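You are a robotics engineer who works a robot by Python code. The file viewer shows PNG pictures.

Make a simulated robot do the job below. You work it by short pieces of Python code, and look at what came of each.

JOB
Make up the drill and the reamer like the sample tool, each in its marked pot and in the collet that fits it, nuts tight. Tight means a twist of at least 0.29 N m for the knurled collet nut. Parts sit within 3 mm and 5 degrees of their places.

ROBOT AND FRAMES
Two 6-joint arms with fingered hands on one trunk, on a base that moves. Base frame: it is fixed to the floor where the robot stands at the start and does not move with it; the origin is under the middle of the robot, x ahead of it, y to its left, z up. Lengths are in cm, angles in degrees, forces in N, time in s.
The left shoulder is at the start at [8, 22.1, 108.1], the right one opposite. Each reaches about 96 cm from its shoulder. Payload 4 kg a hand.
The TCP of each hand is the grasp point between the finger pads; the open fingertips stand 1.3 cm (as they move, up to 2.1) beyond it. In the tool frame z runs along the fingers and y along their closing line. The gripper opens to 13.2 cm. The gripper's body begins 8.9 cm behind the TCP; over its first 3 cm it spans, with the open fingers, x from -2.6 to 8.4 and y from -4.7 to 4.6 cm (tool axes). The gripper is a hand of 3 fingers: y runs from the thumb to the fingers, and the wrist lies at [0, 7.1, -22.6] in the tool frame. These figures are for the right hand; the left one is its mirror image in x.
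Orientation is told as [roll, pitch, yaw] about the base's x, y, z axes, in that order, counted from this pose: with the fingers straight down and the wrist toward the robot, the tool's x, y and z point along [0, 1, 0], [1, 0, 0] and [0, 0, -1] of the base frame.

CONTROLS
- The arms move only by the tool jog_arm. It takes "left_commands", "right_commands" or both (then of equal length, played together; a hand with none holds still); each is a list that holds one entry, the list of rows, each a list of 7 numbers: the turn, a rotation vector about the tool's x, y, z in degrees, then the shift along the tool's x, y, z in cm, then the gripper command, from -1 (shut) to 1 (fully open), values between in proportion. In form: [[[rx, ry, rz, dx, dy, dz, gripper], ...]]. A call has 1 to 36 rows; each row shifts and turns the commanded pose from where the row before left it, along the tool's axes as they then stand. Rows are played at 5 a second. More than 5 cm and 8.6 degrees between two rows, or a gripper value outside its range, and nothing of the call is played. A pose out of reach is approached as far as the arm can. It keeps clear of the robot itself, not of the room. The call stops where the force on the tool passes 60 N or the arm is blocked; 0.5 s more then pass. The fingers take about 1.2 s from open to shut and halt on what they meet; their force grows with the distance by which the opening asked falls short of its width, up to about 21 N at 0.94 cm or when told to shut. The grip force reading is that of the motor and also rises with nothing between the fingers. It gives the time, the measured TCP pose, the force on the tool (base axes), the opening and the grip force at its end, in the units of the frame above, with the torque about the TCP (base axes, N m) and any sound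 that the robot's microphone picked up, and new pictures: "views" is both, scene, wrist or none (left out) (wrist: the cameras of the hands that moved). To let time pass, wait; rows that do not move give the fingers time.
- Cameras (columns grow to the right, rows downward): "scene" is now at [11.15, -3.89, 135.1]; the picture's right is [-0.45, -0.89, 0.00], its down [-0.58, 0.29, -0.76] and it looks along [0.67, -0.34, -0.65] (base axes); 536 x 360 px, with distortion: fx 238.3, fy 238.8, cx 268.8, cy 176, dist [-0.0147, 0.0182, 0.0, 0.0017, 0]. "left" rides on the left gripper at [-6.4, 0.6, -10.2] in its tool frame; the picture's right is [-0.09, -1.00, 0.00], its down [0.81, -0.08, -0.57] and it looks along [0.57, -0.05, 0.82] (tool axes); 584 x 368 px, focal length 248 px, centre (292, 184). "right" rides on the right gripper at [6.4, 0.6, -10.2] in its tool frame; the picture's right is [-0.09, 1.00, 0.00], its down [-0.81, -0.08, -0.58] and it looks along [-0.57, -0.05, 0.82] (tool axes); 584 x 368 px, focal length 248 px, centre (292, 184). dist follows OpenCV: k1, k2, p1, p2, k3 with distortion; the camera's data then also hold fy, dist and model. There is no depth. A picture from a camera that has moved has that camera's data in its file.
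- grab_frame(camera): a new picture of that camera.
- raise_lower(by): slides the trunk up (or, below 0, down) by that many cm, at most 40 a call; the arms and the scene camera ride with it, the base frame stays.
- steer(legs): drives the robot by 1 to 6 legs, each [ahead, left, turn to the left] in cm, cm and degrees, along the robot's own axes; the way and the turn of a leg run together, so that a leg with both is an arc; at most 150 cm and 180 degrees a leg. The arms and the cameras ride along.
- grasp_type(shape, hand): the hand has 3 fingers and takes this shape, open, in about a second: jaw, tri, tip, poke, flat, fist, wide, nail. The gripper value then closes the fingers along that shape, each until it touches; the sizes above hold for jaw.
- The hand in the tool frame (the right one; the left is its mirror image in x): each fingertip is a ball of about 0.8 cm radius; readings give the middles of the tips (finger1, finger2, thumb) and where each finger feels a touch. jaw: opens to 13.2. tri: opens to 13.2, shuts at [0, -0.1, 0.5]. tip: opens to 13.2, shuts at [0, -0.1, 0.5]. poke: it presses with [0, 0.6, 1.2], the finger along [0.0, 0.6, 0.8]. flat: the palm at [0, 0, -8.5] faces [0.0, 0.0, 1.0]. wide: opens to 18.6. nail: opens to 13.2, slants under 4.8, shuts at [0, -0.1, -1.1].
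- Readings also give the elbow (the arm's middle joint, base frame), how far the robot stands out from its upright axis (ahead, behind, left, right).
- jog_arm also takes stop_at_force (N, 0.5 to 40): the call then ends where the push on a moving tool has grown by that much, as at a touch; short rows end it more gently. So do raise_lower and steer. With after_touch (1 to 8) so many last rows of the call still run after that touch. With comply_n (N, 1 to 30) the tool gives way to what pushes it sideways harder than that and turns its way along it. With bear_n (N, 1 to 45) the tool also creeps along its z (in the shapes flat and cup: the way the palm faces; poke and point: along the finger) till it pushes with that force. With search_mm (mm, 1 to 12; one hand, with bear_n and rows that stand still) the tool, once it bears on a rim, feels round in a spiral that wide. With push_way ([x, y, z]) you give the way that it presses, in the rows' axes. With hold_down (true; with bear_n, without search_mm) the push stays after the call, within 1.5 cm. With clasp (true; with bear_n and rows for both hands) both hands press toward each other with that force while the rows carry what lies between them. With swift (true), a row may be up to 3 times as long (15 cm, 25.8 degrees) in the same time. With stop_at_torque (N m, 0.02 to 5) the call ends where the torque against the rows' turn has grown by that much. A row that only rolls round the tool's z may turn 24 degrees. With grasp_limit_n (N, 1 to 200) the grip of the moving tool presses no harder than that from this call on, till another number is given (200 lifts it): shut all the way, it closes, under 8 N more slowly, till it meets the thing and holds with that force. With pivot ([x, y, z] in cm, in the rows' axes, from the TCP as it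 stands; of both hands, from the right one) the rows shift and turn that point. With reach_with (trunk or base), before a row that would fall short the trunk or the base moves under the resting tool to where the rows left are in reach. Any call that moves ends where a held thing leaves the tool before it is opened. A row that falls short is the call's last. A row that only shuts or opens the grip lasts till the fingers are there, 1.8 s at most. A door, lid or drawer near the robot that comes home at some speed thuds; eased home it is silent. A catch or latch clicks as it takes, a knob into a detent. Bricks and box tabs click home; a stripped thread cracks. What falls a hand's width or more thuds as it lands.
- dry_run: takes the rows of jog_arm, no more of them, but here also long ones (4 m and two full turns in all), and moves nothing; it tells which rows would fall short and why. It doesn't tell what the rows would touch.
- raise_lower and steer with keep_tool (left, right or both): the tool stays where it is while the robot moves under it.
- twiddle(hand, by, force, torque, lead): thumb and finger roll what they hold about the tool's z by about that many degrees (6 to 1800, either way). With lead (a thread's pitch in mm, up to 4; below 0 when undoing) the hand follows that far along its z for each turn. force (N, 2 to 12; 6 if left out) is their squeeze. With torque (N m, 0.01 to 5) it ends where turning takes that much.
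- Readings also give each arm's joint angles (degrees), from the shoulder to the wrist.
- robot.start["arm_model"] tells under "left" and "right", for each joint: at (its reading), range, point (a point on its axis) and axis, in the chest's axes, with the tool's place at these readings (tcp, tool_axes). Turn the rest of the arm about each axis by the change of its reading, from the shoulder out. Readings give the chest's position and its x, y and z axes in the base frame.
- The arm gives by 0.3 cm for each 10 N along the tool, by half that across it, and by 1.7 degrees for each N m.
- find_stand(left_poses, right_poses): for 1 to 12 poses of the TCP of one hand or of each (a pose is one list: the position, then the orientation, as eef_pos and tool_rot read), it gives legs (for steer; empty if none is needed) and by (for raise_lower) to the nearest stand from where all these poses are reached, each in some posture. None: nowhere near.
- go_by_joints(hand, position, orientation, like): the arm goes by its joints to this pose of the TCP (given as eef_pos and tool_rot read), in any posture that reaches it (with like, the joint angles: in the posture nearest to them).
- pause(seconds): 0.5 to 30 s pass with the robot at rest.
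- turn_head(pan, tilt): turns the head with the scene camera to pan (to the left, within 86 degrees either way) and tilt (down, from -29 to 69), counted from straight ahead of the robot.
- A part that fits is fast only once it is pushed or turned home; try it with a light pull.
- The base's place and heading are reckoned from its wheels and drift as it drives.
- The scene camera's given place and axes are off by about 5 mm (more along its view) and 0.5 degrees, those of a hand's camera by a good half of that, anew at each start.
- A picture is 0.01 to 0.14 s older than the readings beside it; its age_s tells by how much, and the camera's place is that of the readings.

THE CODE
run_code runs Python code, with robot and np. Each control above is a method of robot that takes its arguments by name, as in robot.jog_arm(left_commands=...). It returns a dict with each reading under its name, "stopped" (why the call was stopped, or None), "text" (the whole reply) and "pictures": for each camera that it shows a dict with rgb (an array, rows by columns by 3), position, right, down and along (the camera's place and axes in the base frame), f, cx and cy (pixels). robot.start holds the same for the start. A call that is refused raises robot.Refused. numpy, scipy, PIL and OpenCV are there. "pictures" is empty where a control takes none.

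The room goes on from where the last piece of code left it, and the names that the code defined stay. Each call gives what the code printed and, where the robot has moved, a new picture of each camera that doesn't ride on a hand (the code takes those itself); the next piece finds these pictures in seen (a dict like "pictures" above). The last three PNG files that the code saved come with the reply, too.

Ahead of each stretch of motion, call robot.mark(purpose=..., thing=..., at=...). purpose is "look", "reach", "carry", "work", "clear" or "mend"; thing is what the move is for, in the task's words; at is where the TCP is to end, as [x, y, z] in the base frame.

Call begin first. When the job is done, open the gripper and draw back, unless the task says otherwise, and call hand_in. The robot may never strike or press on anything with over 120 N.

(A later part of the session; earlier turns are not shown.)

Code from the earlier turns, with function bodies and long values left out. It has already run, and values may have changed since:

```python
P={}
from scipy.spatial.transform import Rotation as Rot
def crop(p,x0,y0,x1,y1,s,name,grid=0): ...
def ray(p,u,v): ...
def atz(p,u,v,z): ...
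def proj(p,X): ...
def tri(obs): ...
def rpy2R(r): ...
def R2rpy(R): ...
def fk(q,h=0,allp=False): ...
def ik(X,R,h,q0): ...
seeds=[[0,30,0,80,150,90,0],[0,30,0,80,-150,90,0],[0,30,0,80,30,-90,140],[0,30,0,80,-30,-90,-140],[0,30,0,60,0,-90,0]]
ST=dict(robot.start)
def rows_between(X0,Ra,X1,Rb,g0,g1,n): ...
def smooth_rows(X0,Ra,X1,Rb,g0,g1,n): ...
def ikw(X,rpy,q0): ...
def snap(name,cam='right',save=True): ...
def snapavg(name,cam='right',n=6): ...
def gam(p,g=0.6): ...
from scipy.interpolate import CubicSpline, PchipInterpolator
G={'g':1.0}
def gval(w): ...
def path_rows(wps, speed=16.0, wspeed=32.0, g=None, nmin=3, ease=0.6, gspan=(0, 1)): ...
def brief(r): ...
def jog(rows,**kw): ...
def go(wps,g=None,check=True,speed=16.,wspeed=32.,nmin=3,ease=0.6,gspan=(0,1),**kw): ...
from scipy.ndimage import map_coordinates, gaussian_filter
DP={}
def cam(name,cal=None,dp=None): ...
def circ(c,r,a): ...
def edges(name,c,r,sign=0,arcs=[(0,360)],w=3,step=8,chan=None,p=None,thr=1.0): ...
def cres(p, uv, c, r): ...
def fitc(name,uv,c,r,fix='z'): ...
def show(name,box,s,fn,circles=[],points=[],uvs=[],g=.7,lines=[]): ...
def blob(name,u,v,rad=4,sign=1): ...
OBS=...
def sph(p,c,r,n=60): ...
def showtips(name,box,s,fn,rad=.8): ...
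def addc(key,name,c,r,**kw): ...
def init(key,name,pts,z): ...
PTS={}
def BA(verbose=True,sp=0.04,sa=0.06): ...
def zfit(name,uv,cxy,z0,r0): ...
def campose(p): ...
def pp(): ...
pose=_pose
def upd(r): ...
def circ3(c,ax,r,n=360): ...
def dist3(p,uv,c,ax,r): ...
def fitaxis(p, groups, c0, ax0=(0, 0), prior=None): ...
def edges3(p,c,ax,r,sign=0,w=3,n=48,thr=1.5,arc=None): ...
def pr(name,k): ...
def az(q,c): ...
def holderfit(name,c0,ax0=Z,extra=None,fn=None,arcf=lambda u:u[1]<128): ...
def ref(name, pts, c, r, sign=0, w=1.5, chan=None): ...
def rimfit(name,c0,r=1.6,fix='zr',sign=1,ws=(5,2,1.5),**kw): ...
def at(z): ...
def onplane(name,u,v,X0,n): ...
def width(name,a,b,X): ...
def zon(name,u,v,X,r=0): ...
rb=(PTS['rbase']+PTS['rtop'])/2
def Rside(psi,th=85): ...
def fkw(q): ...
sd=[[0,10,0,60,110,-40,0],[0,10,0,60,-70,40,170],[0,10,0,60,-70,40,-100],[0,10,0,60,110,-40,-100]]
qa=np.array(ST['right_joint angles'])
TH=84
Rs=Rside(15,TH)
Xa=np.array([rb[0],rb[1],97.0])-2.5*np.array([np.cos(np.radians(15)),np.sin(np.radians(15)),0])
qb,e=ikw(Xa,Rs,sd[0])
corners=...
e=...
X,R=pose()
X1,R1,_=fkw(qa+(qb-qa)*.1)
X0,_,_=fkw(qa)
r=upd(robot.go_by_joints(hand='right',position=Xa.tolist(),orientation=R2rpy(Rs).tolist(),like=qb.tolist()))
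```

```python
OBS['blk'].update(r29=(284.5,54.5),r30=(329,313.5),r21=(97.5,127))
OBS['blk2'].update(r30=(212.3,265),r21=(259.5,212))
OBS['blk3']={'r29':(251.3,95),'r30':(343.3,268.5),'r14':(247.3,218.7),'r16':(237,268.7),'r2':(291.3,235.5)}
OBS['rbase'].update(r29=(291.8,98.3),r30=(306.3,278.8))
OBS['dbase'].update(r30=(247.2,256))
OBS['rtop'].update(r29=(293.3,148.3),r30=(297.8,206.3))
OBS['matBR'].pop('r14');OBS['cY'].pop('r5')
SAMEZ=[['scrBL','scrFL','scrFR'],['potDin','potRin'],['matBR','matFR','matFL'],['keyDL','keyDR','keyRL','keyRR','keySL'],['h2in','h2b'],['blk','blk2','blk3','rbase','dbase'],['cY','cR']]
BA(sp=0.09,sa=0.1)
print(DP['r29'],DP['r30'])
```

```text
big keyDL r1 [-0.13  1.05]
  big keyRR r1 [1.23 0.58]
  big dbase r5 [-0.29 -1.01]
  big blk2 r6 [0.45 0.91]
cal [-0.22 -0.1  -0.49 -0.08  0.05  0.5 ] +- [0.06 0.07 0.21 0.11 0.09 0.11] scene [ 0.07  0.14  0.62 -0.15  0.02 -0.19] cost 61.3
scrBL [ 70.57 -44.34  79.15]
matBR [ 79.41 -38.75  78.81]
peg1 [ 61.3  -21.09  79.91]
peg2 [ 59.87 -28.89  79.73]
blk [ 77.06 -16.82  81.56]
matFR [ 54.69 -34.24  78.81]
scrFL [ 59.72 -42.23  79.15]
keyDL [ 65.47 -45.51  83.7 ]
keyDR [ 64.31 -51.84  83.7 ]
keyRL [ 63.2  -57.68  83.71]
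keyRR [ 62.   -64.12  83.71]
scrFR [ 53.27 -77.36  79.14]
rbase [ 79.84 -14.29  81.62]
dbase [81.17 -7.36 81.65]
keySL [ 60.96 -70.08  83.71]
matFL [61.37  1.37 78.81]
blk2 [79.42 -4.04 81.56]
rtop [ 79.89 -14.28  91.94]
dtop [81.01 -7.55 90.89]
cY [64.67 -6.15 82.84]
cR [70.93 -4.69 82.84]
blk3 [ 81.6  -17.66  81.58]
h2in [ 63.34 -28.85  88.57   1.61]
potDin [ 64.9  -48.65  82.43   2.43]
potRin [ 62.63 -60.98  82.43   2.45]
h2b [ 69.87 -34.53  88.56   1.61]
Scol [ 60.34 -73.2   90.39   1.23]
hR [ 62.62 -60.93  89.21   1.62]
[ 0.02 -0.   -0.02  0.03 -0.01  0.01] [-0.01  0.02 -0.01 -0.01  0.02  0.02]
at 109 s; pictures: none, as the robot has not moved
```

```python
rb=np.array([79.87,-14.28,88.3]);Rs=Rside(15,TH);fw=np.array([np.cos(np.radians(15)),np.sin(np.radians(15)),0])
Xg=rb-Rs@[0,-.03,.4]
go([(Xg-1.8*fw+[0,0,3],Rs),(Xg-.9*fw+[0,0,.3],Rs),(Xg,Rs)],speed=7,g=gval(3.4))
X,R=pp();p=snapavg('r31');print('axis in tool',R.T@(rb-X))
show('r31',(200,90,400,368),4,'a.png',points=[PTS[k] for k in('rbase','rtop','dbase')],lines=[(PTS['rbase'],PTS['rtop'])])
```

```text
{'stopped': None, 'clock': 110.5, 'eef_pos': [79.34, -14.27, 88.54], 'tool_rot': [84.1, 0.1, -75.1], 'force': [0.1, 0.5, -0.1], 'ft_torque': [0.0, -0.02, -0.01], 'opening': 3.32, 'grip_force': 0.0, 'fingertips': [[1.15, 2.56, 0.5], [-1.25, 2.46, 0.49], [0.0, -2.58, 0.36]], 'joint angles': [0.0, 1.1, 0.0, 72.1, 96.5, -55.3, -13.6], "right joints allow a turn about the tool's z of": [70.0, -240.0]}
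true [ 79.38 -14.34  88.47] [ 84.02   0.19 -75.08]
axis in tool [-0.12  0.07  0.51]
at 111 s; pictures: scene, a.png
```

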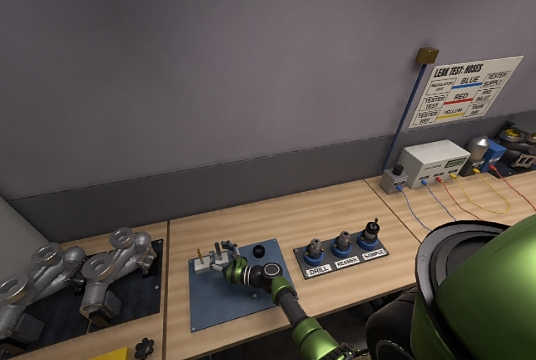

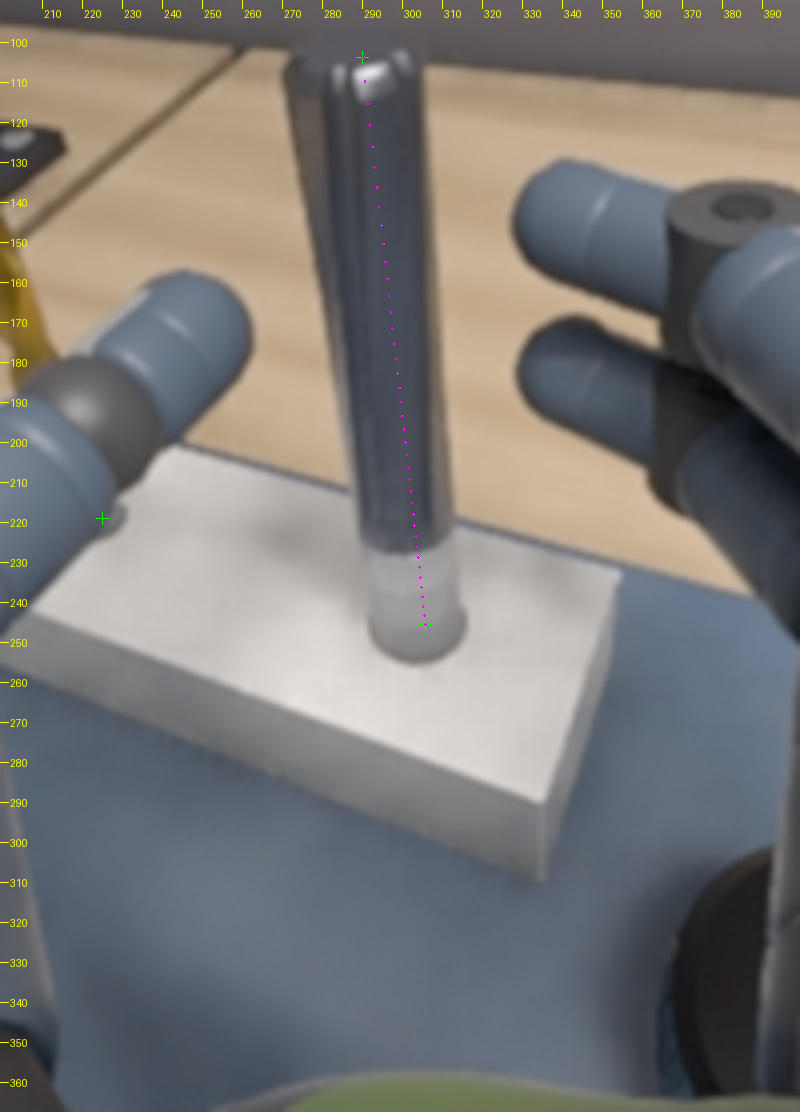

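```python
r=jog([[0,0,0,0,0,.12,gval(2.6)],[0,0,0,0,0,0,-1]],grasp_limit_n=12)
X,R=pp();p=snapavg('r32')
show('r32',(200,80,400,300),5,'a.png',points=[PTS[k] for k in('rbase','rtop','dbase')],lines=[(PTS['rbase'],PTS['rtop'])])
```

```text
{'stopped': None, 'clock': 112.1, 'eef_pos': [79.62, -14.38, 88.63], 'tool_rot': [84.1, 0.1, -75.1], 'force': [0.5, -0.2, 0.8], 'ft_torque': [-0.01, 0.05, -0.02], 'opening': 1.18, 'grip_force': 11.9, 'fingertips': [[1.21, 1.28, 0.54], [-1.15, 1.44, 0.52], [0.03, -1.32, 0.4]], 'touch': [[1.1, 0.83, 0.25], [-1.19, 0.83, 0.42], [-0.01, -0.73, 0.11]], 'joint angles': [-0.1, 1.5, 0.0, 71.6, 96.5, -55.2, -13.7], "right joints allow a turn about the tool's z of": [70.0, -240.0]}
true [ 79.59 -14.29  88.54] [ 84.     0.1  -75.07]
at 112 s; pictures: scene, a.png
```

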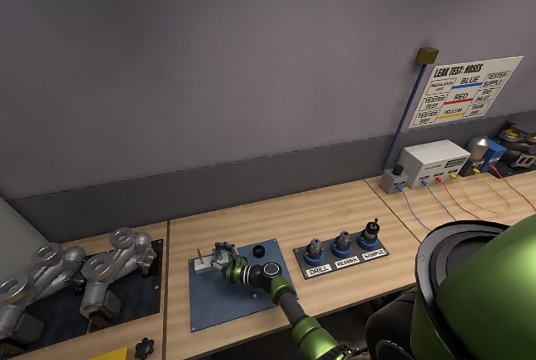

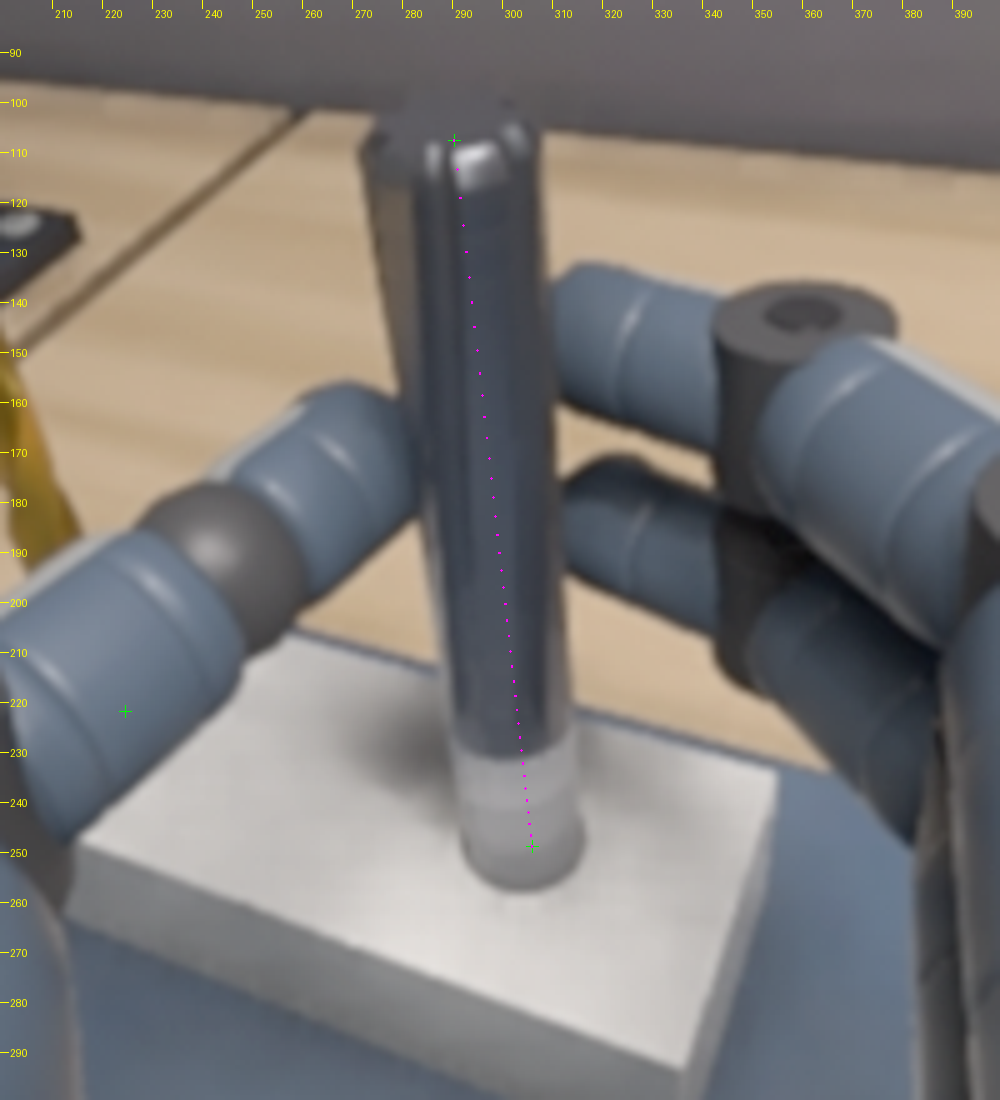

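```python
X,R=pose();cRf=np.array([62.62,-60.92,90.39]);Rp=Rside(-35,TH)
Xh=np.array([cRf[0],cRf[1],101.5])-Rp@[0,0,.3]
robot.mark(purpose='carry',thing='reamer into the red collet',at=(Xh-[0,0,6.3]).tolist())
go([(X+[0,0,2],R),(X+[0,0,4.5],R),(X+[-3,-9,11.5],Rside(5,TH)),([66.5,-47,102.3],Rside(-22,TH)),(Xh,Rp)],speed=14,ease=.8)
X,R=pp();p=snapavg('r33');show('r33',(0,0,584,368),2,'a.png',circles=[(cRf,.88)]);show('r33',(255,195,355,335),8,'b.png',circles=[(cRf,.88)])
```

```text
{'stopped': 'stopped in row 8 (right hand): the held thing left the tool; the commanded pose is now the measured one', 'clock': 114.1, 'eef_pos': [77.57, -19.89, 98.6], 'tool_rot': [83.7, -0.2, -81.0], 'force': [0.3, 0.3, -0.1], 'ft_torque': [0.01, -0.02, -0.05], 'opening': 0.0, 'grip_force': 4.9, 'fingertips': [[1.27, 0.64, 0.49], [-1.24, 0.73, 0.46], [0.06, -0.69, 0.43]], 'joint angles': [5.9, -6.9, 0.0, 98.3, 83.1, -55.4, 8.8], "right joints allow a turn about the tool's z of": [80.0, -250.0], 'heard': 'thud', 'stopped in row 8 (right hand)': 'the held thing left the tool; the commanded pose is now the measured one'}
true [ 77.8  -19.93  98.65] [ 83.6   -0.21 -80.89]
at 114 s; pictures: scene, a.png, b.png
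```

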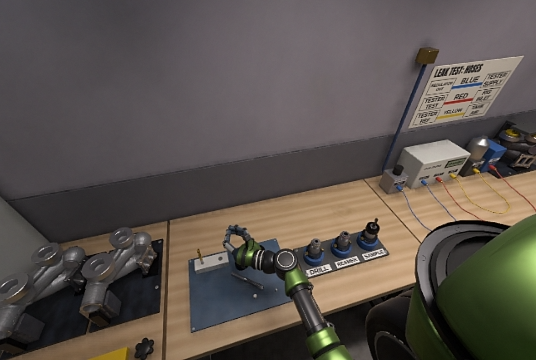

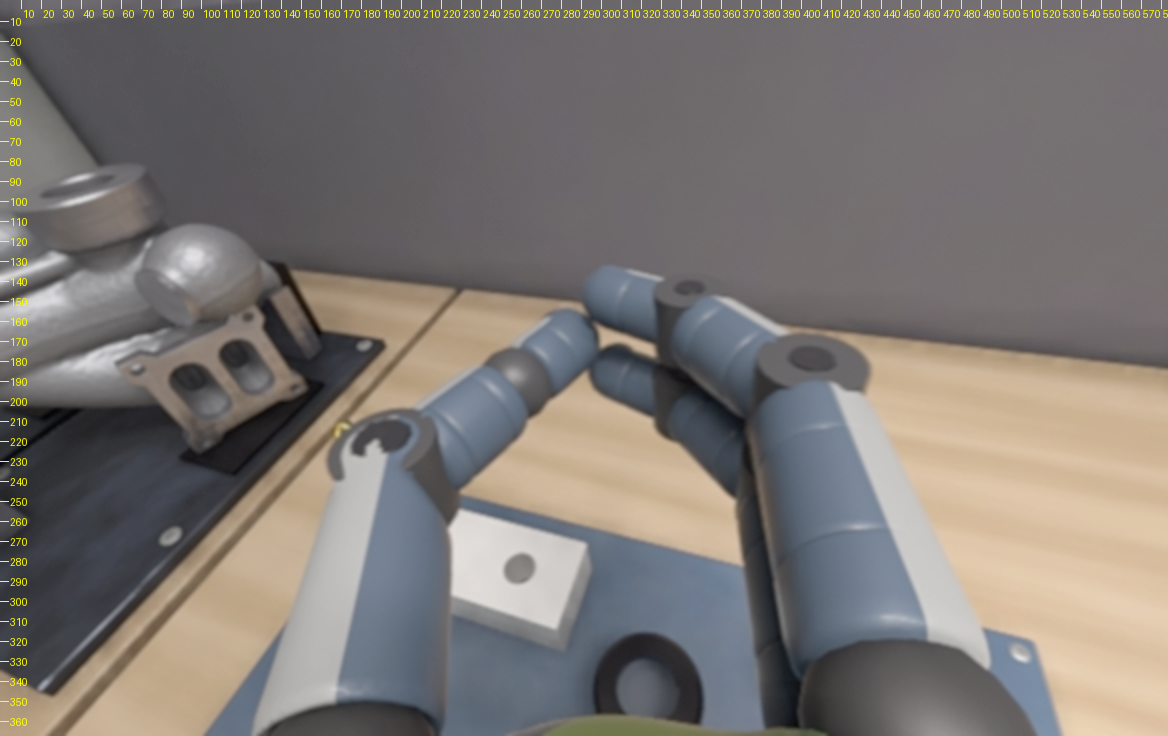

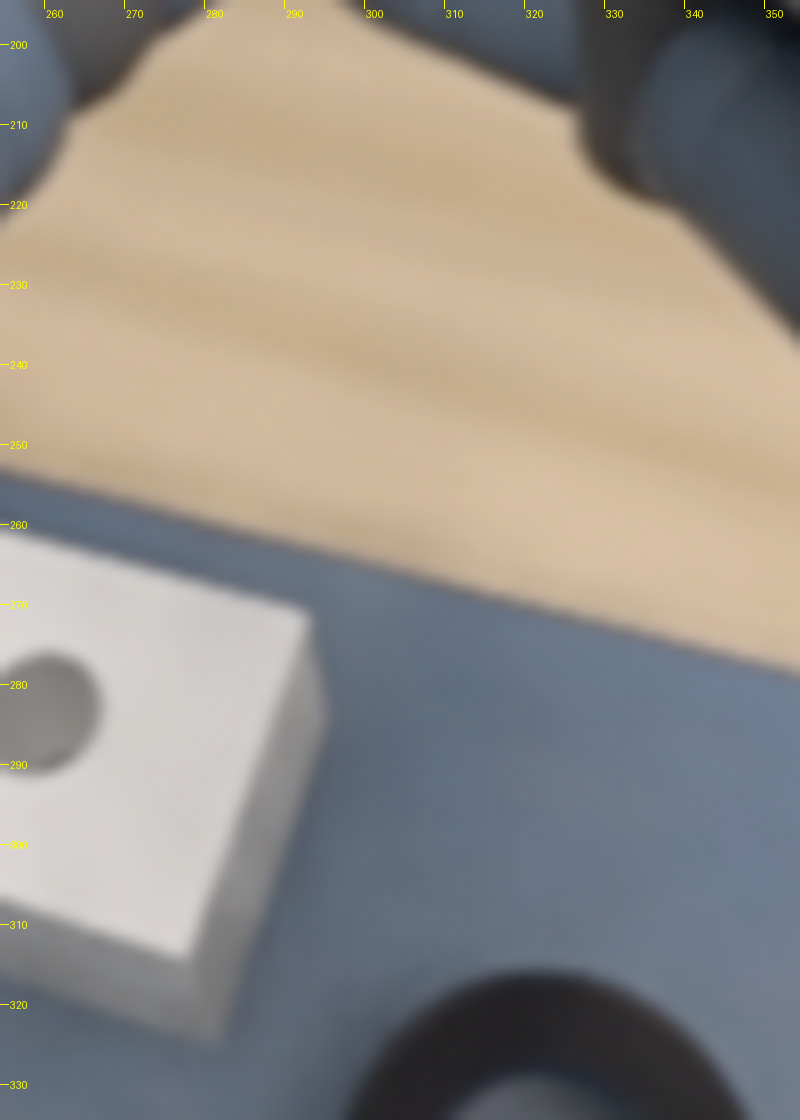

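```python
p=snapavg('s6','scene',10);crop(gam(p,.7),185,220,305,335,9,'a.png',10)
```

```text
at 115 s; pictures: a.png
```

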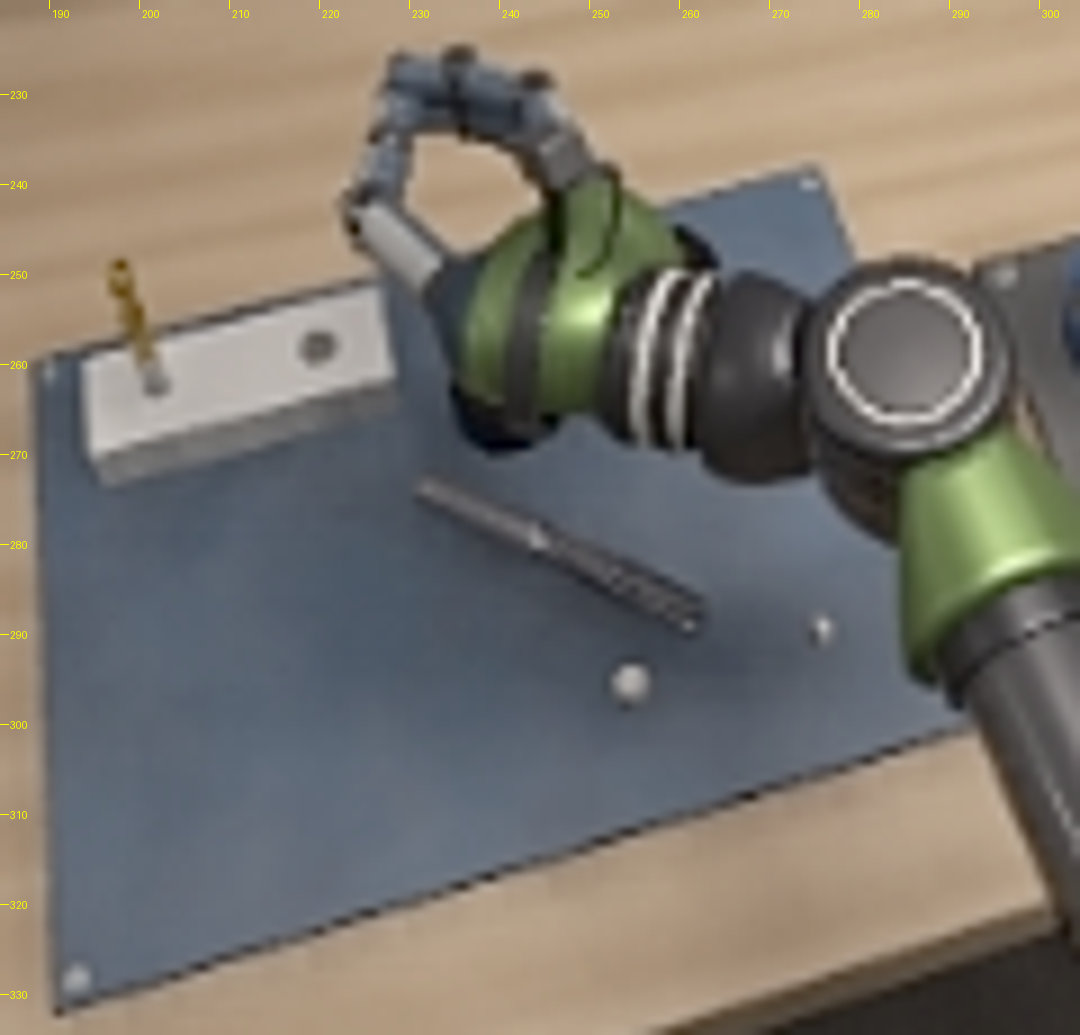

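```python
s=cam('s6');A=atz(s,230.7,273,79.5);B=atz(s,262,288,79.5);print(A,B,np.linalg.norm(B-A),az(B,A))
u=(B-A)/np.linalg.norm(B-A);Gp=A+u*7.2;yawp=(az(B,A)-90)%360;print(Gp,yawp)
qa=np.array(ST['right_joint angles']);Xb=np.array([Gp[0],Gp[1],86.5]);Rb=rpy2R([0,0,yawp])
qb,e=ikw(Xb,Rb,seeds[3]);print(qa,qb.round(),e)
def swing(qa,qb,Xs,n,ease=.7):
    # orientation from the joint-space blend, position from a spline through Xs
    X0,Ra=pose();Xs=np.array([X0]+list(Xs),float);T=np.linspace(0,1,len(Xs));fx=PchipInterpolator(T,Xs)
    Ea=Rot.from_matrix(Ra@fkw(qa)[1].T).as_rotvec();out=[]
    for i in range(1,n+1):
        t=i/n;t=(1-ease)*t+ease*(3*t*t-2*t**3)
        out.append((fx(t),Rot.from_rotvec(Ea*(1-t)).as_matrix()@fkw(qa+(qb-qa)*t)[1]))
    return X0,Ra,out
def torows(X0,Ra,out,g0,g1):
    rows=[];Xp,Rp=X0,Ra
    for i,(Xi,Ri) in enumerate(out):
        rows.append([*np.degrees(Rot.from_matrix(Rp.T@Ri).as_rotvec()),*(Rp.T@(Xi-Xp)),g0+(g1-g0)*min(1,(i+1)/len(out)*2)]);Xp,Rp=Xi,Ri
    return np.array(rows)
X0,Ra,out=swing(qa,qb,[[72,-21,95],Xb],28,.4);rows=torows(X0,Ra,out,-1,gval(4))
print(np.linalg.norm(rows[:,:3],axis=1).max(),np.linalg.norm(rows[:,3:6],axis=1).max())
q=qa
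for Xi,Ri in out[2::4]:
    q,e=ikw(Xi,Ri,q);W=Xi+corners@Ri.T;print(Xi.round(1),q.round(),round(e,2),'low',W[W[:,2].argmin()].round(),'wrist',fkw(q)[2][5].round())
print(robot.dry_run(right_commands=[rows.tolist()])['text'])
```

```text
[ 73.21 -16.24  79.5 ] [ 62.59 -24.64  79.5 ] 13.531343166077786 -141.6512461696378
[ 67.56 -20.71  79.5 ] 128.3487538303622
[  5.9  -6.9   0.   98.3  83.1 -55.4   8.8] [ -16.    6.    0.   97.  -37.  -87. -115.] 5.4230580015434016e-14
9.230120491716205 0.7649664476757826
[ 76.8 -20.1  98.3] [  8.  -7.   0.  98.  75. -62.  -3.] 0.0 low [ 69. -15.  94.] wrist [ 57. -32. 101.]
[ 75.2 -20.5  97.5] [ 13.  -6.   0.  98.  61. -72. -25.] 0.0 low [ 68. -19.  90.] wrist [ 57. -35. 102.]
[ 73.3 -20.9  96.2] [ 16.  -3.   0. 100.  44. -80. -50.] 0.0 low [ 68. -25.  88.] wrist [ 58. -37. 105.]
[ 71.6 -21.   94.5] [ 13.   0.   0. 104.  25. -85. -75.] 0.0 low [ 70. -30.  90.] wrist [ 60. -36. 109.]
[ 70.  -21.   92.2] [  6.   2.   0. 107.   4. -87. -94.] 0.0 low [ 71. -22.  89.] wrist [ 62. -31. 112.]
[ 68.7 -20.9  89.5] [  -5.    4.    0.  105.  -17.  -87. -108.] 0.0 low [ 70. -23.  87.] wrist [ 63. -23. 112.]
[ 67.7 -20.7  87. ] [ -15.    5.    0.   99.  -33.  -86. -114.] 0.0 low [ 69. -23.  86.] wrist [ 63. -17. 110.]
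every row is in reach
right fingertips at the last pose, as now bent (base frame): [[66.3, -21.0, 86.1], [68.3, -19.5, 86.0], [67.6, -20.7, 86.3]]
at 115 s; pictures: scene
```

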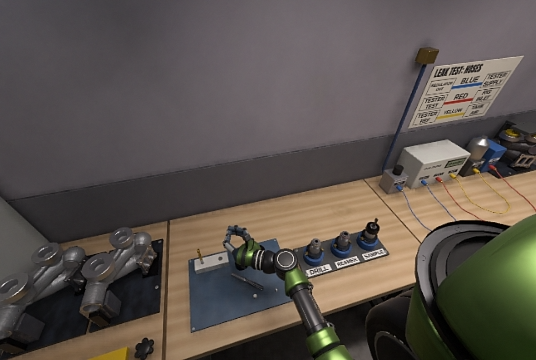

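```python
X0,Ra,out=swing(qa,qb,[[72,-21,95.5],Xb],32,.4);rows=torows(X0,Ra,out,-1,gval(4))
print(np.linalg.norm(rows[:,:3],axis=1).max())
robot.mark(purpose='mend',thing='fallen reamer, pick it up from the mat',at=[Gp[0],Gp[1],80.1])
jog(rows.tolist())
X,R=pp();p=snapavg('r34');show('r34',(0,0,584,368),2,'a.png',lines=[(A,B)],points=[Gp,PTS['peg1'],PTS['blk']])
```

```text
8.07548291230719
{'stopped': None, 'clock': 121.9, 'eef_pos': [67.6, -20.54, 86.57], 'tool_rot': [-0.3, 0.2, 128.4], 'force': [-0.2, 0.1, -0.2], 'ft_torque': [-0.02, -0.01, -0.02], 'opening': 3.89, 'grip_force': 0.0, 'fingertips': [[1.16, 2.83, 0.51], [-1.19, 2.8, 0.56], [0.05, -2.84, 0.43]], 'joint angles': [-16.7, 5.4, 0.0, 98.2, -36.7, -86.7, -115.1], "right joints allow a turn about the tool's z of": [40.0, -50.0]}
true [ 67.62 -20.39  86.6 ] [ -0.42   0.01 128.41]
at 122 s; pictures: scene, a.png
```

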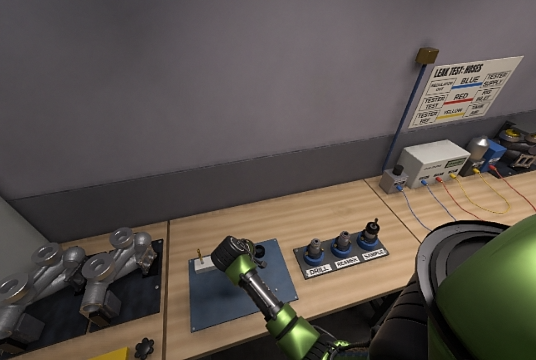

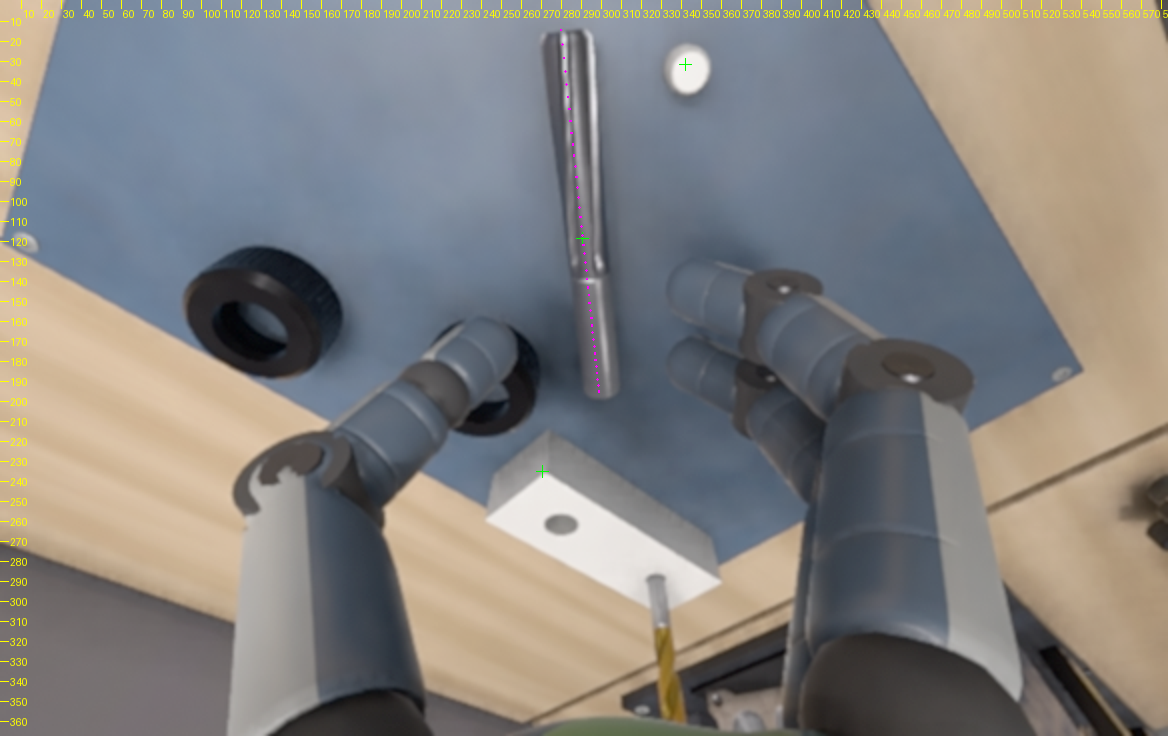

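```python
p=cam('r34')
def rowedges(name,v,u0,u1,chan=None):
    img=P[name]['rgb'].astype(float);img=img.mean(2) if chan is None else img@np.array(chan,float)
    s=np.arange(u0,u1,.1);val=np.mean([map_coordinates(img,[0*s+v+k,s],order=3) for k in(-1,0,1)],0);return s,val
show('r34',(250,5,340,205),5,'a.png',g=.8)
for v in (20,60,110,150,185):
    s,val=rowedges('r34',v,262,322,[1,0,-1]);g_=np.gradient(gaussian_filter(val,5),.1);a,b=s[g_.argmax()],s[g_.argmin()]
    qa_,qb_=atz(p,a,v,79.4),atz(p,b,v,79.4);print(v,round(a,1),round(b,1),(qa_+qb_)/2,np.linalg.norm(qa_-qb_).round(2))
```

```text
20 269.4 296.3 [ 62.73 -24.36  79.4 ] 1.6
60 281.0 298.7 [ 64.33 -22.85  79.4 ] 1.14
110 282.7 300.4 [ 67.03 -20.99  79.4 ] 1.28
150 286.2 304.4 [ 69.6 -19.   79.4] 1.46
185 289.9 309.4 [ 72.28 -16.79  79.4 ] 1.72
at 122 s; pictures: a.png
```

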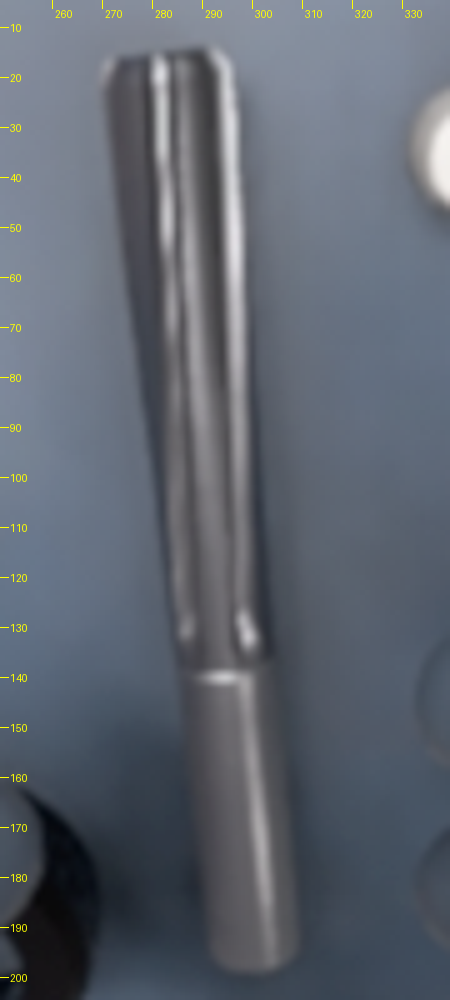

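```python
B=atz(p,283.3,15,79.45);M=atz(p,294.3,138,79.45);A=atz(p,300.3,193,79.45);L=np.linalg.norm(B-A);u=(B-A)/L
print(A,M,B,'len',L,'shank',(M-A)@u,az(B,A))
Gp=A+u*7.2;Rb=rpy2R([0,0,az(B,A)-90]);Xg=np.array([Gp[0],Gp[1],81.2])
go([(Xg,Rb)],g=gval(3.2),speed=7)
r=jog([[0,0,0,0,0,.25,G['g']]]*7,stop_at_force=2)
X,R=pp();p=snapavg('r35');show('r35',(200,0,400,300),4,'a.png',lines=[(A,B)],points=[Gp])
print('axis in tool',R.T@(Gp-X))
```

```text
[ 72.96 -16.27  79.45] [ 68.75 -19.64  79.45] [ 62.51 -24.46  79.45] len 13.279410332354646 shank 5.393954804102636 -141.88530670271356
{'stopped': None, 'clock': 123.3, 'eef_pos': [67.24, -20.98, 81.02], 'tool_rot': [0.0, 0.0, 128.0], 'force': [-0.6, -1.4, 0.4], 'ft_torque': [-0.04, -0.01, 0.01], 'opening': 3.09, 'grip_force': 0.1, 'fingertips': [[1.22, 2.47, 0.51], [-1.21, 2.38, 0.64], [0.01, -2.49, 0.4]], 'joint angles': [-16.1, 4.5, 0.0, 90.1, -37.3, -79.8, -110.0], "right joints allow a turn about the tool's z of": [60.0, -50.0]}
{'stopped': "stopped in row 6 (right hand): the force on the tool changed by as much as was asked; the commanded pose now lies on the row's line, as far along as the tool got", 'clock': 125.0, 'eef_pos': [67.23, -20.95, 80.32], 'tool_rot': [0.0, 0.0, 128.1], 'force': [0.3, -0.6, 0.6], 'ft_torque': [0.02, -0.01, -0.03], 'opening': 3.02, 'grip_force': 0.0, 'fingertips': [[1.22, 2.47, 0.51], [-1.21, 2.38, 0.64], [0.01, -2.49, 0.4]], 'joint angles': [-16.2, 4.5, 0.0, 88.7, -37.5, -78.7, -109.0], "right joints allow a turn about the tool's z of": [60.0, -50.0], 'stopped in row 6 (right hand)': "the force on the tool changed by as much as was asked; the commanded pose now lies on the row's line, as far along as the tool got"}
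true [ 67.26 -21.    80.34] [ -0.18  -0.03 128.13]
axis in tool [-0.2   0.2   0.89]
at 125 s; pictures: scene, a.png
```

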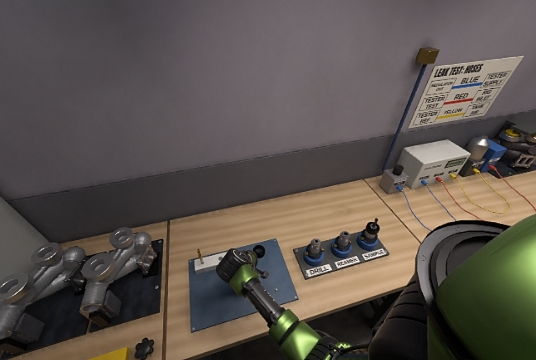

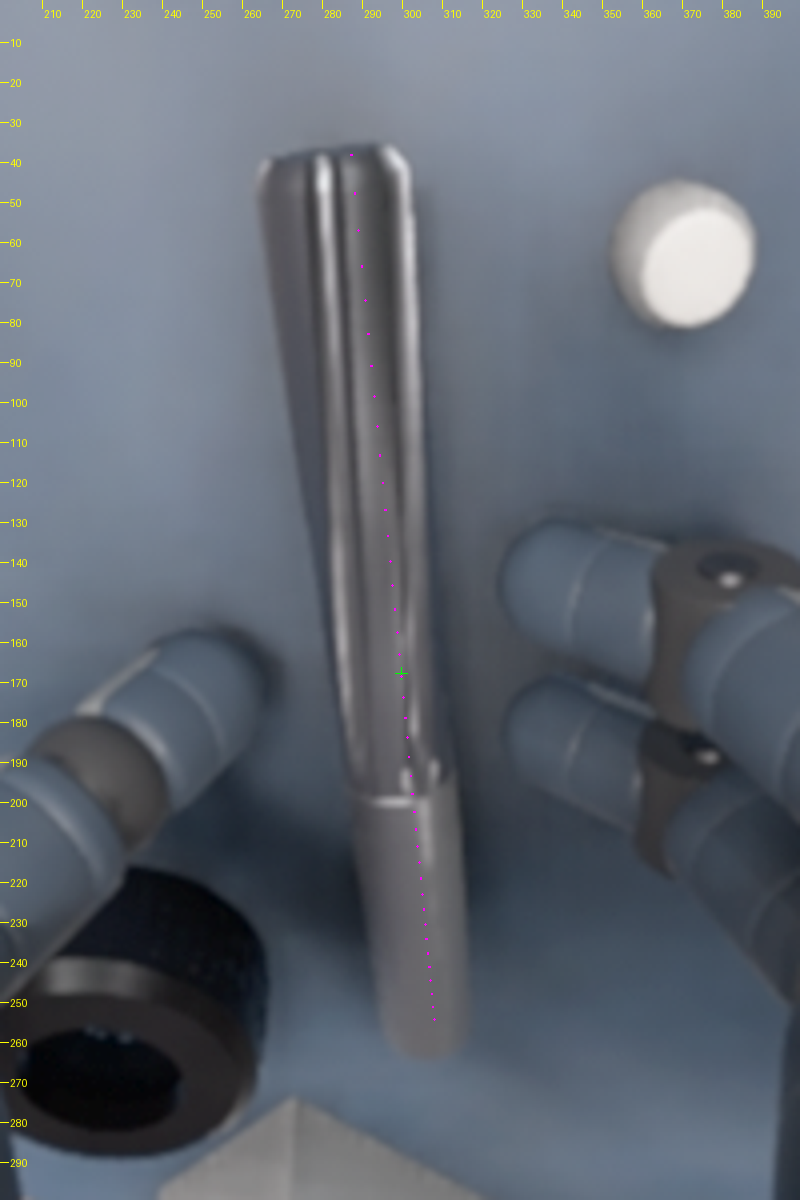

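```python
r=jog([[0,0,0,0,0,0,G['g']]]*3,bear_n=1.5)
pp();snapavg('r36')
r=jog([[0,0,0,0,0,0,-1]],grasp_limit_n=7)
X,R=pp();p=snapavg('r37');show('r37',(200,0,400,300),4,'a.png',lines=[(A,B)],points=[Gp])
```

```text
{'stopped': None, 'clock': 125.7, 'eef_pos': [67.17, -20.84, 80.21], 'tool_rot': [0.0, 0.0, 128.0], 'force': [0.8, 0.7, 1.1], 'mean force': [0.01, -0.31, 1.25], 'ft_torque': [-0.02, -0.03, 0.0], 'opening': 3.03, 'grip_force': 0.1, 'fingertips': [[1.22, 2.47, 0.51], [-1.16, 2.3, 0.45], [0.01, -2.49, 0.4]], 'touch': [None, [-1.08, 2.32, 1.51], [0.0, -2.71, 1.48]], 'joint angles': [-16.3, 4.6, 0.0, 88.5, -37.5, -78.7, -108.9], "right joints allow a turn about the tool's z of": [60.0, -50.0]}
true [ 67.21 -21.01  80.29] [ -0.07   0.08 128.1 ]
{'stopped': None, 'clock': 126.6, 'eef_pos': [67.23, -20.93, 80.4], 'tool_rot': [0.0, 0.1, 128.1], 'force': [-0.3, -0.9, 4.6], 'mean force': [0.27, -0.73, 1.85], 'ft_torque': [-0.04, -0.05, -0.05], 'opening': 0.89, 'grip_force': 0.6, 'fingertips': [[1.2, 1.38, 0.58], [-1.25, 1.34, 0.55], [0.05, -1.64, 0.5]], 'touch': [[1.12, 0.73, 0.69], [-1.05, 0.89, 0.94], [-0.02, -1.32, 1.08]], 'joint angles': [-16.3, 4.6, 0.0, 88.6, -37.6, -78.7, -108.9], "right joints allow a turn about the tool's z of": [60.0, -50.0]}
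true [ 67.19 -21.01  80.34] [ -0.09   0.15 128.1 ]
at 127 s; pictures: scene, a.png
```

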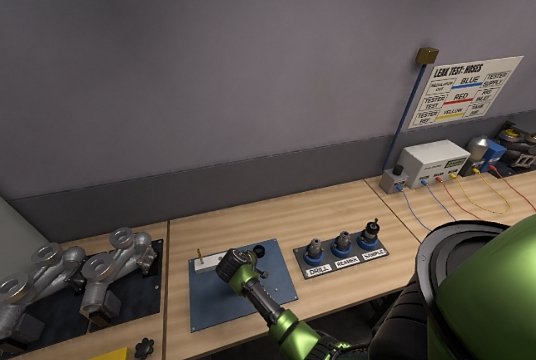

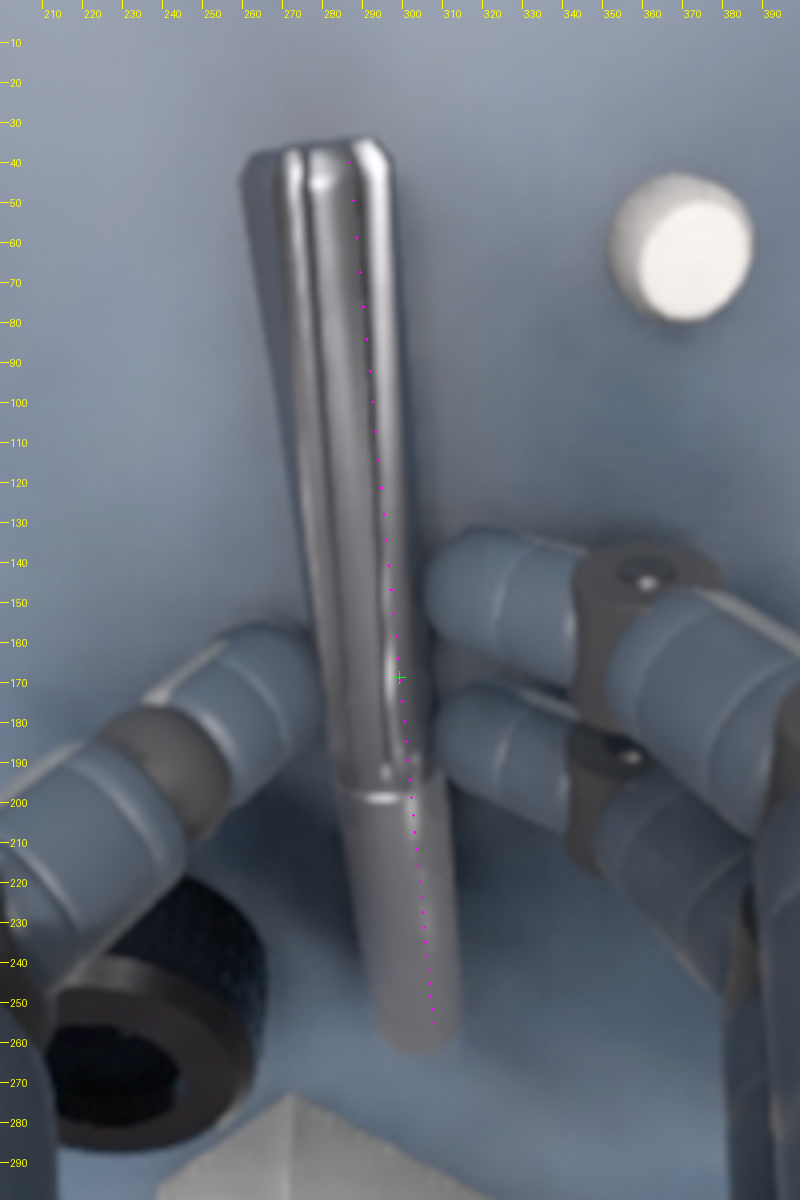

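```python
r=jog([[0,0,0,0,0,0,-1]]*4,grasp_limit_n=7)
if r['right_grip_force']>4:
    r=jog([[0,0,0,0,0,z,-1] for z in(-.15,-.35,-.4,-.2,0,0)])
X,R=pp();p=snapavg('r38');show('r38',(200,0,400,300),4,'a.png')
```

```text
{'stopped': None, 'clock': 127.6, 'eef_pos': [67.12, -20.82, 80.21], 'tool_rot': [0.0, -0.1, 128.1], 'force': [0.5, 0.5, 1.6], 'mean force': [0.27, -0.2, 1.95], 'ft_torque': [0.04, 0.03, 0.03], 'opening': 1.11, 'grip_force': 7.2, 'fingertips': [[1.24, 1.26, 0.47], [-1.27, 1.3, 0.65], [-0.1, -1.51, 0.37]], 'touch': [[1.08, 0.71, 0.62], [-1.08, 0.78, 0.82], [-0.05, -0.74, 0.57]], 'joint angles': [-16.3, 4.6, 0.0, 88.6, -37.4, -78.7, -108.9], "right joints allow a turn about the tool's z of": [60.0, -50.0]}
{'stopped': None, 'clock': 128.9, 'eef_pos': [67.18, -20.98, 81.28], 'tool_rot': [0.0, -0.1, 128.1], 'force': [0.6, -0.8, -1.9], 'mean force': [-0.22, -0.32, -1.26], 'ft_torque': [-0.01, 0.0, 0.02], 'opening': 1.07, 'grip_force': 7.7, 'fingertips': [[1.24, 1.26, 0.47], [-1.27, 1.3, 0.65], [0.05, -1.36, 0.41]], 'touch': [[1.2, 0.69, 0.58], [-1.12, 0.7, 0.7], [-0.02, -0.77, 0.62]], 'joint angles': [-16.3, 4.6, 0.0, 90.2, -37.3, -80.0, -110.0], "right joints allow a turn about the tool's z of": [60.0, -50.0]}
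true [ 67.16 -20.98  81.21] [ -0.09   0.05 128.03]
at 129 s; pictures: scene, a.png
```

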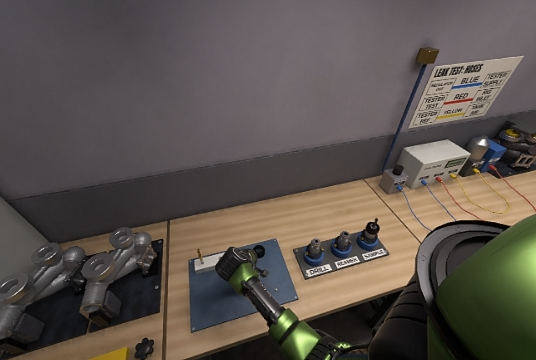

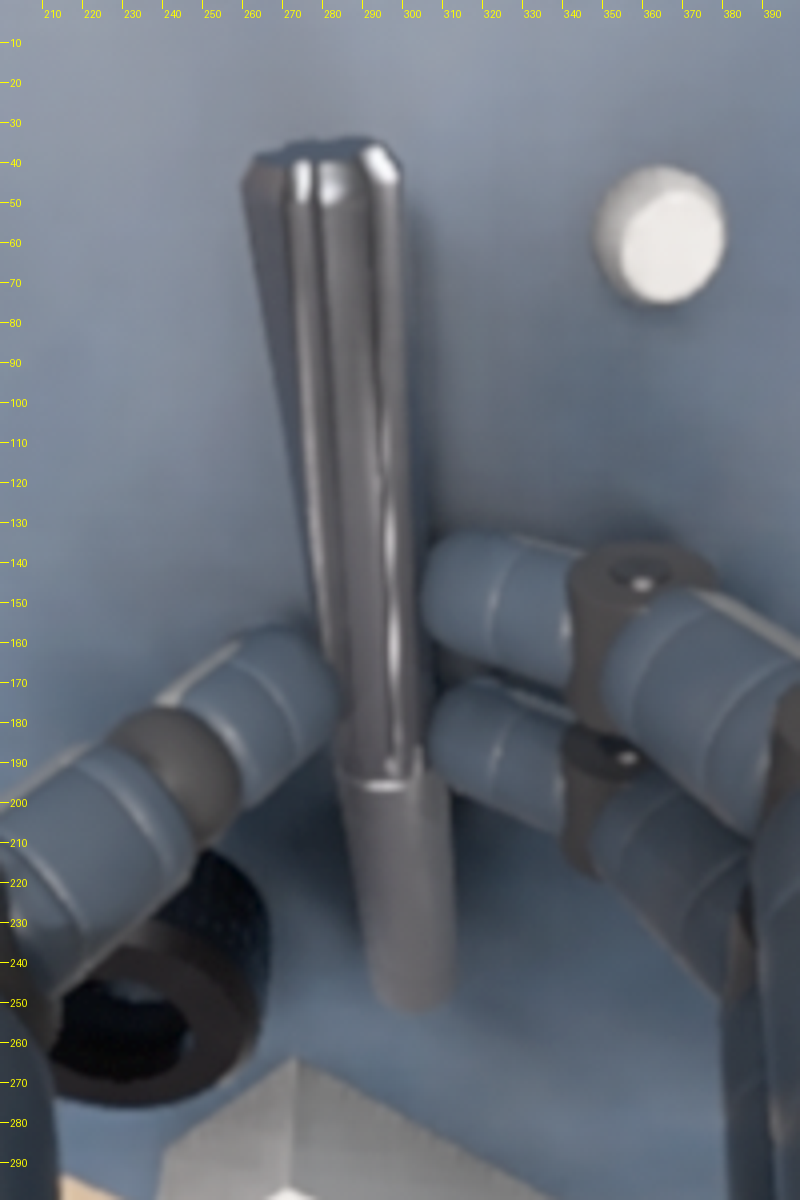

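```python
r=jog([[0,0,0,0,0,0,-1]]*4+[[0,0,0,0,0,z,-1] for z in(-.2,-.4,-.4,-.2,0,0,0)],grasp_limit_n=14)
X,R=pp();p=snapavg('r39');show('r39',(200,0,400,300),4,'a.png')
```

```text
{'stopped': 'stopped in row 8 (right hand): the held thing left the tool; the commanded pose is now the measured one', 'clock': 130.9, 'eef_pos': [67.12, -21.03, 82.14], 'tool_rot': [0.0, 0.0, 128.0], 'force': [0.6, 0.1, -1.1], 'ft_torque': [-0.01, -0.02, -0.04], 'opening': 0.56, 'grip_force': 14.3, 'fingertips': [[1.23, 0.38, 0.19], [-1.25, 0.5, 0.19], [-0.01, -0.45, 0.01]], 'joint angles': [-16.2, 4.5, 0.0, 91.6, -37.1, -81.0, -110.8], "right joints allow a turn about the tool's z of": [60.0, -50.0], 'stopped in row 8 (right hand)': 'the held thing left the tool; the commanded pose is now the measured one'}
true [ 67.26 -21.12  81.97] [ -0.05   0.08 128.12]
at 131 s; pictures: scene, a.png
```

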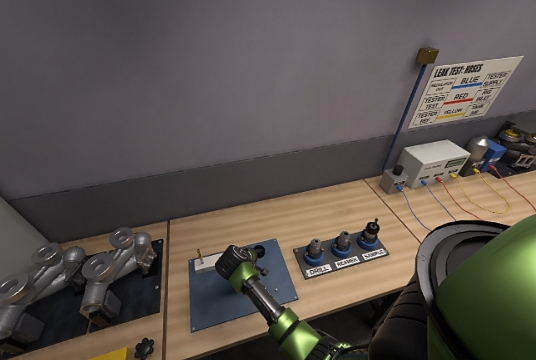

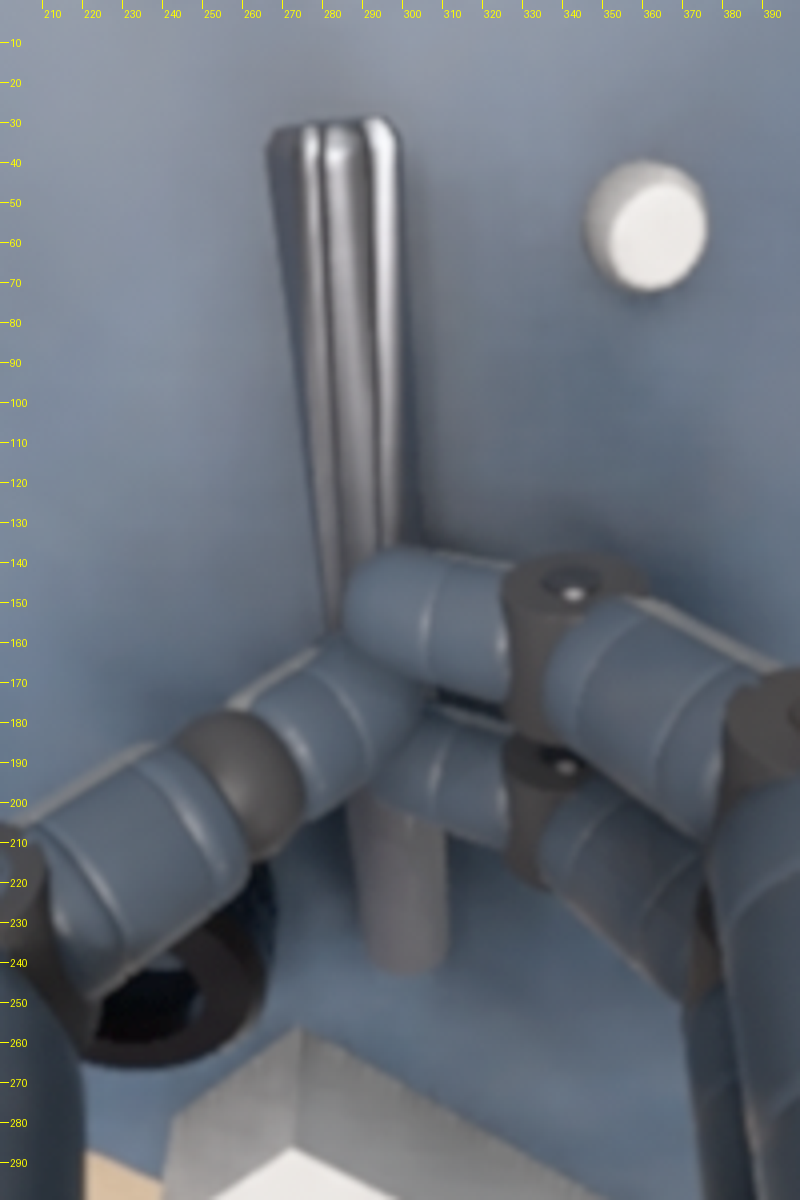

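```python
robot.mark(purpose='mend',thing='fallen reamer, take it with the nails',at=[67.3,-20.9,79.5])
jog([[0,0,0,0,0,-.5,gval(1)],[0,0,0,0,0,-.4,gval(2.5)]])
r=upd(robot.grasp_type(shape='nail',hand='right'));G['g']=1.0;brief(r)
r=jog([[0,0,0,0,0,0,gval(3.0)]])
X,R=pp();p=snapavg('r40');show('r40',(150,0,450,300),4,'a.png')
```

```text
{'stopped': None, 'clock': 131.9, 'eef_pos': [67.05, -20.92, 83.02], 'tool_rot': [0.0, 0.0, 128.1], 'force': [-0.8, -0.5, 0.3], 'ft_torque': [0.01, 0.01, 0.01], 'opening': 2.45, 'grip_force': 0.1, 'fingertips': [[1.21, 2.0, 0.48], [-1.26, 2.06, 0.5], [0.02, -2.13, 0.33]], 'joint angles': [-16.3, 4.5, 0.0, 93.2, -37.0, -82.3, -111.6], "right joints allow a turn about the tool's z of": [50.0, -50.0]}
{'stopped': None, 'clock': 132.8, 'eef_pos': [67.05, -20.92, 83.04], 'tool_rot': [0.0, 0.0, 128.0], 'force': [0.4, -0.7, -0.2], 'ft_torque': [0.0, -0.04, 0.01], 'opening': 13.1, 'grip_force': 0.0, 'fingertips': [[1.23, 7.23, 0.64], [-1.18, 7.07, 0.65], [-0.05, -7.27, 0.5]], 'joint angles': [-16.3, 4.5, 0.0, 93.2, -37.0, -82.3, -111.7]}
{'stopped': None, 'clock': 135.4, 'eef_pos': [67.05, -20.92, 83.04], 'tool_rot': [0.0, 0.0, 128.0], 'force': [0.2, 0.3, 0.9], 'mean force': [0.01, 0.22, -0.01], 'ft_torque': [0.02, -0.01, 0.03], 'opening': 2.97, 'grip_force': 0.1, 'fingertips': [[1.19, 2.26, -1.08], [-1.15, 2.3, -1.12], [-0.02, -2.38, -1.12]], 'joint angles': [-16.3, 4.5, 0.0, 93.2, -37.0, -82.3, -111.7], "right joints allow a turn about the tool's z of": [50.0, -50.0]}
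true [ 67.26 -20.91  82.95] [ -0.14  -0.05 128.12]
at 135 s; pictures: scene, a.png
```

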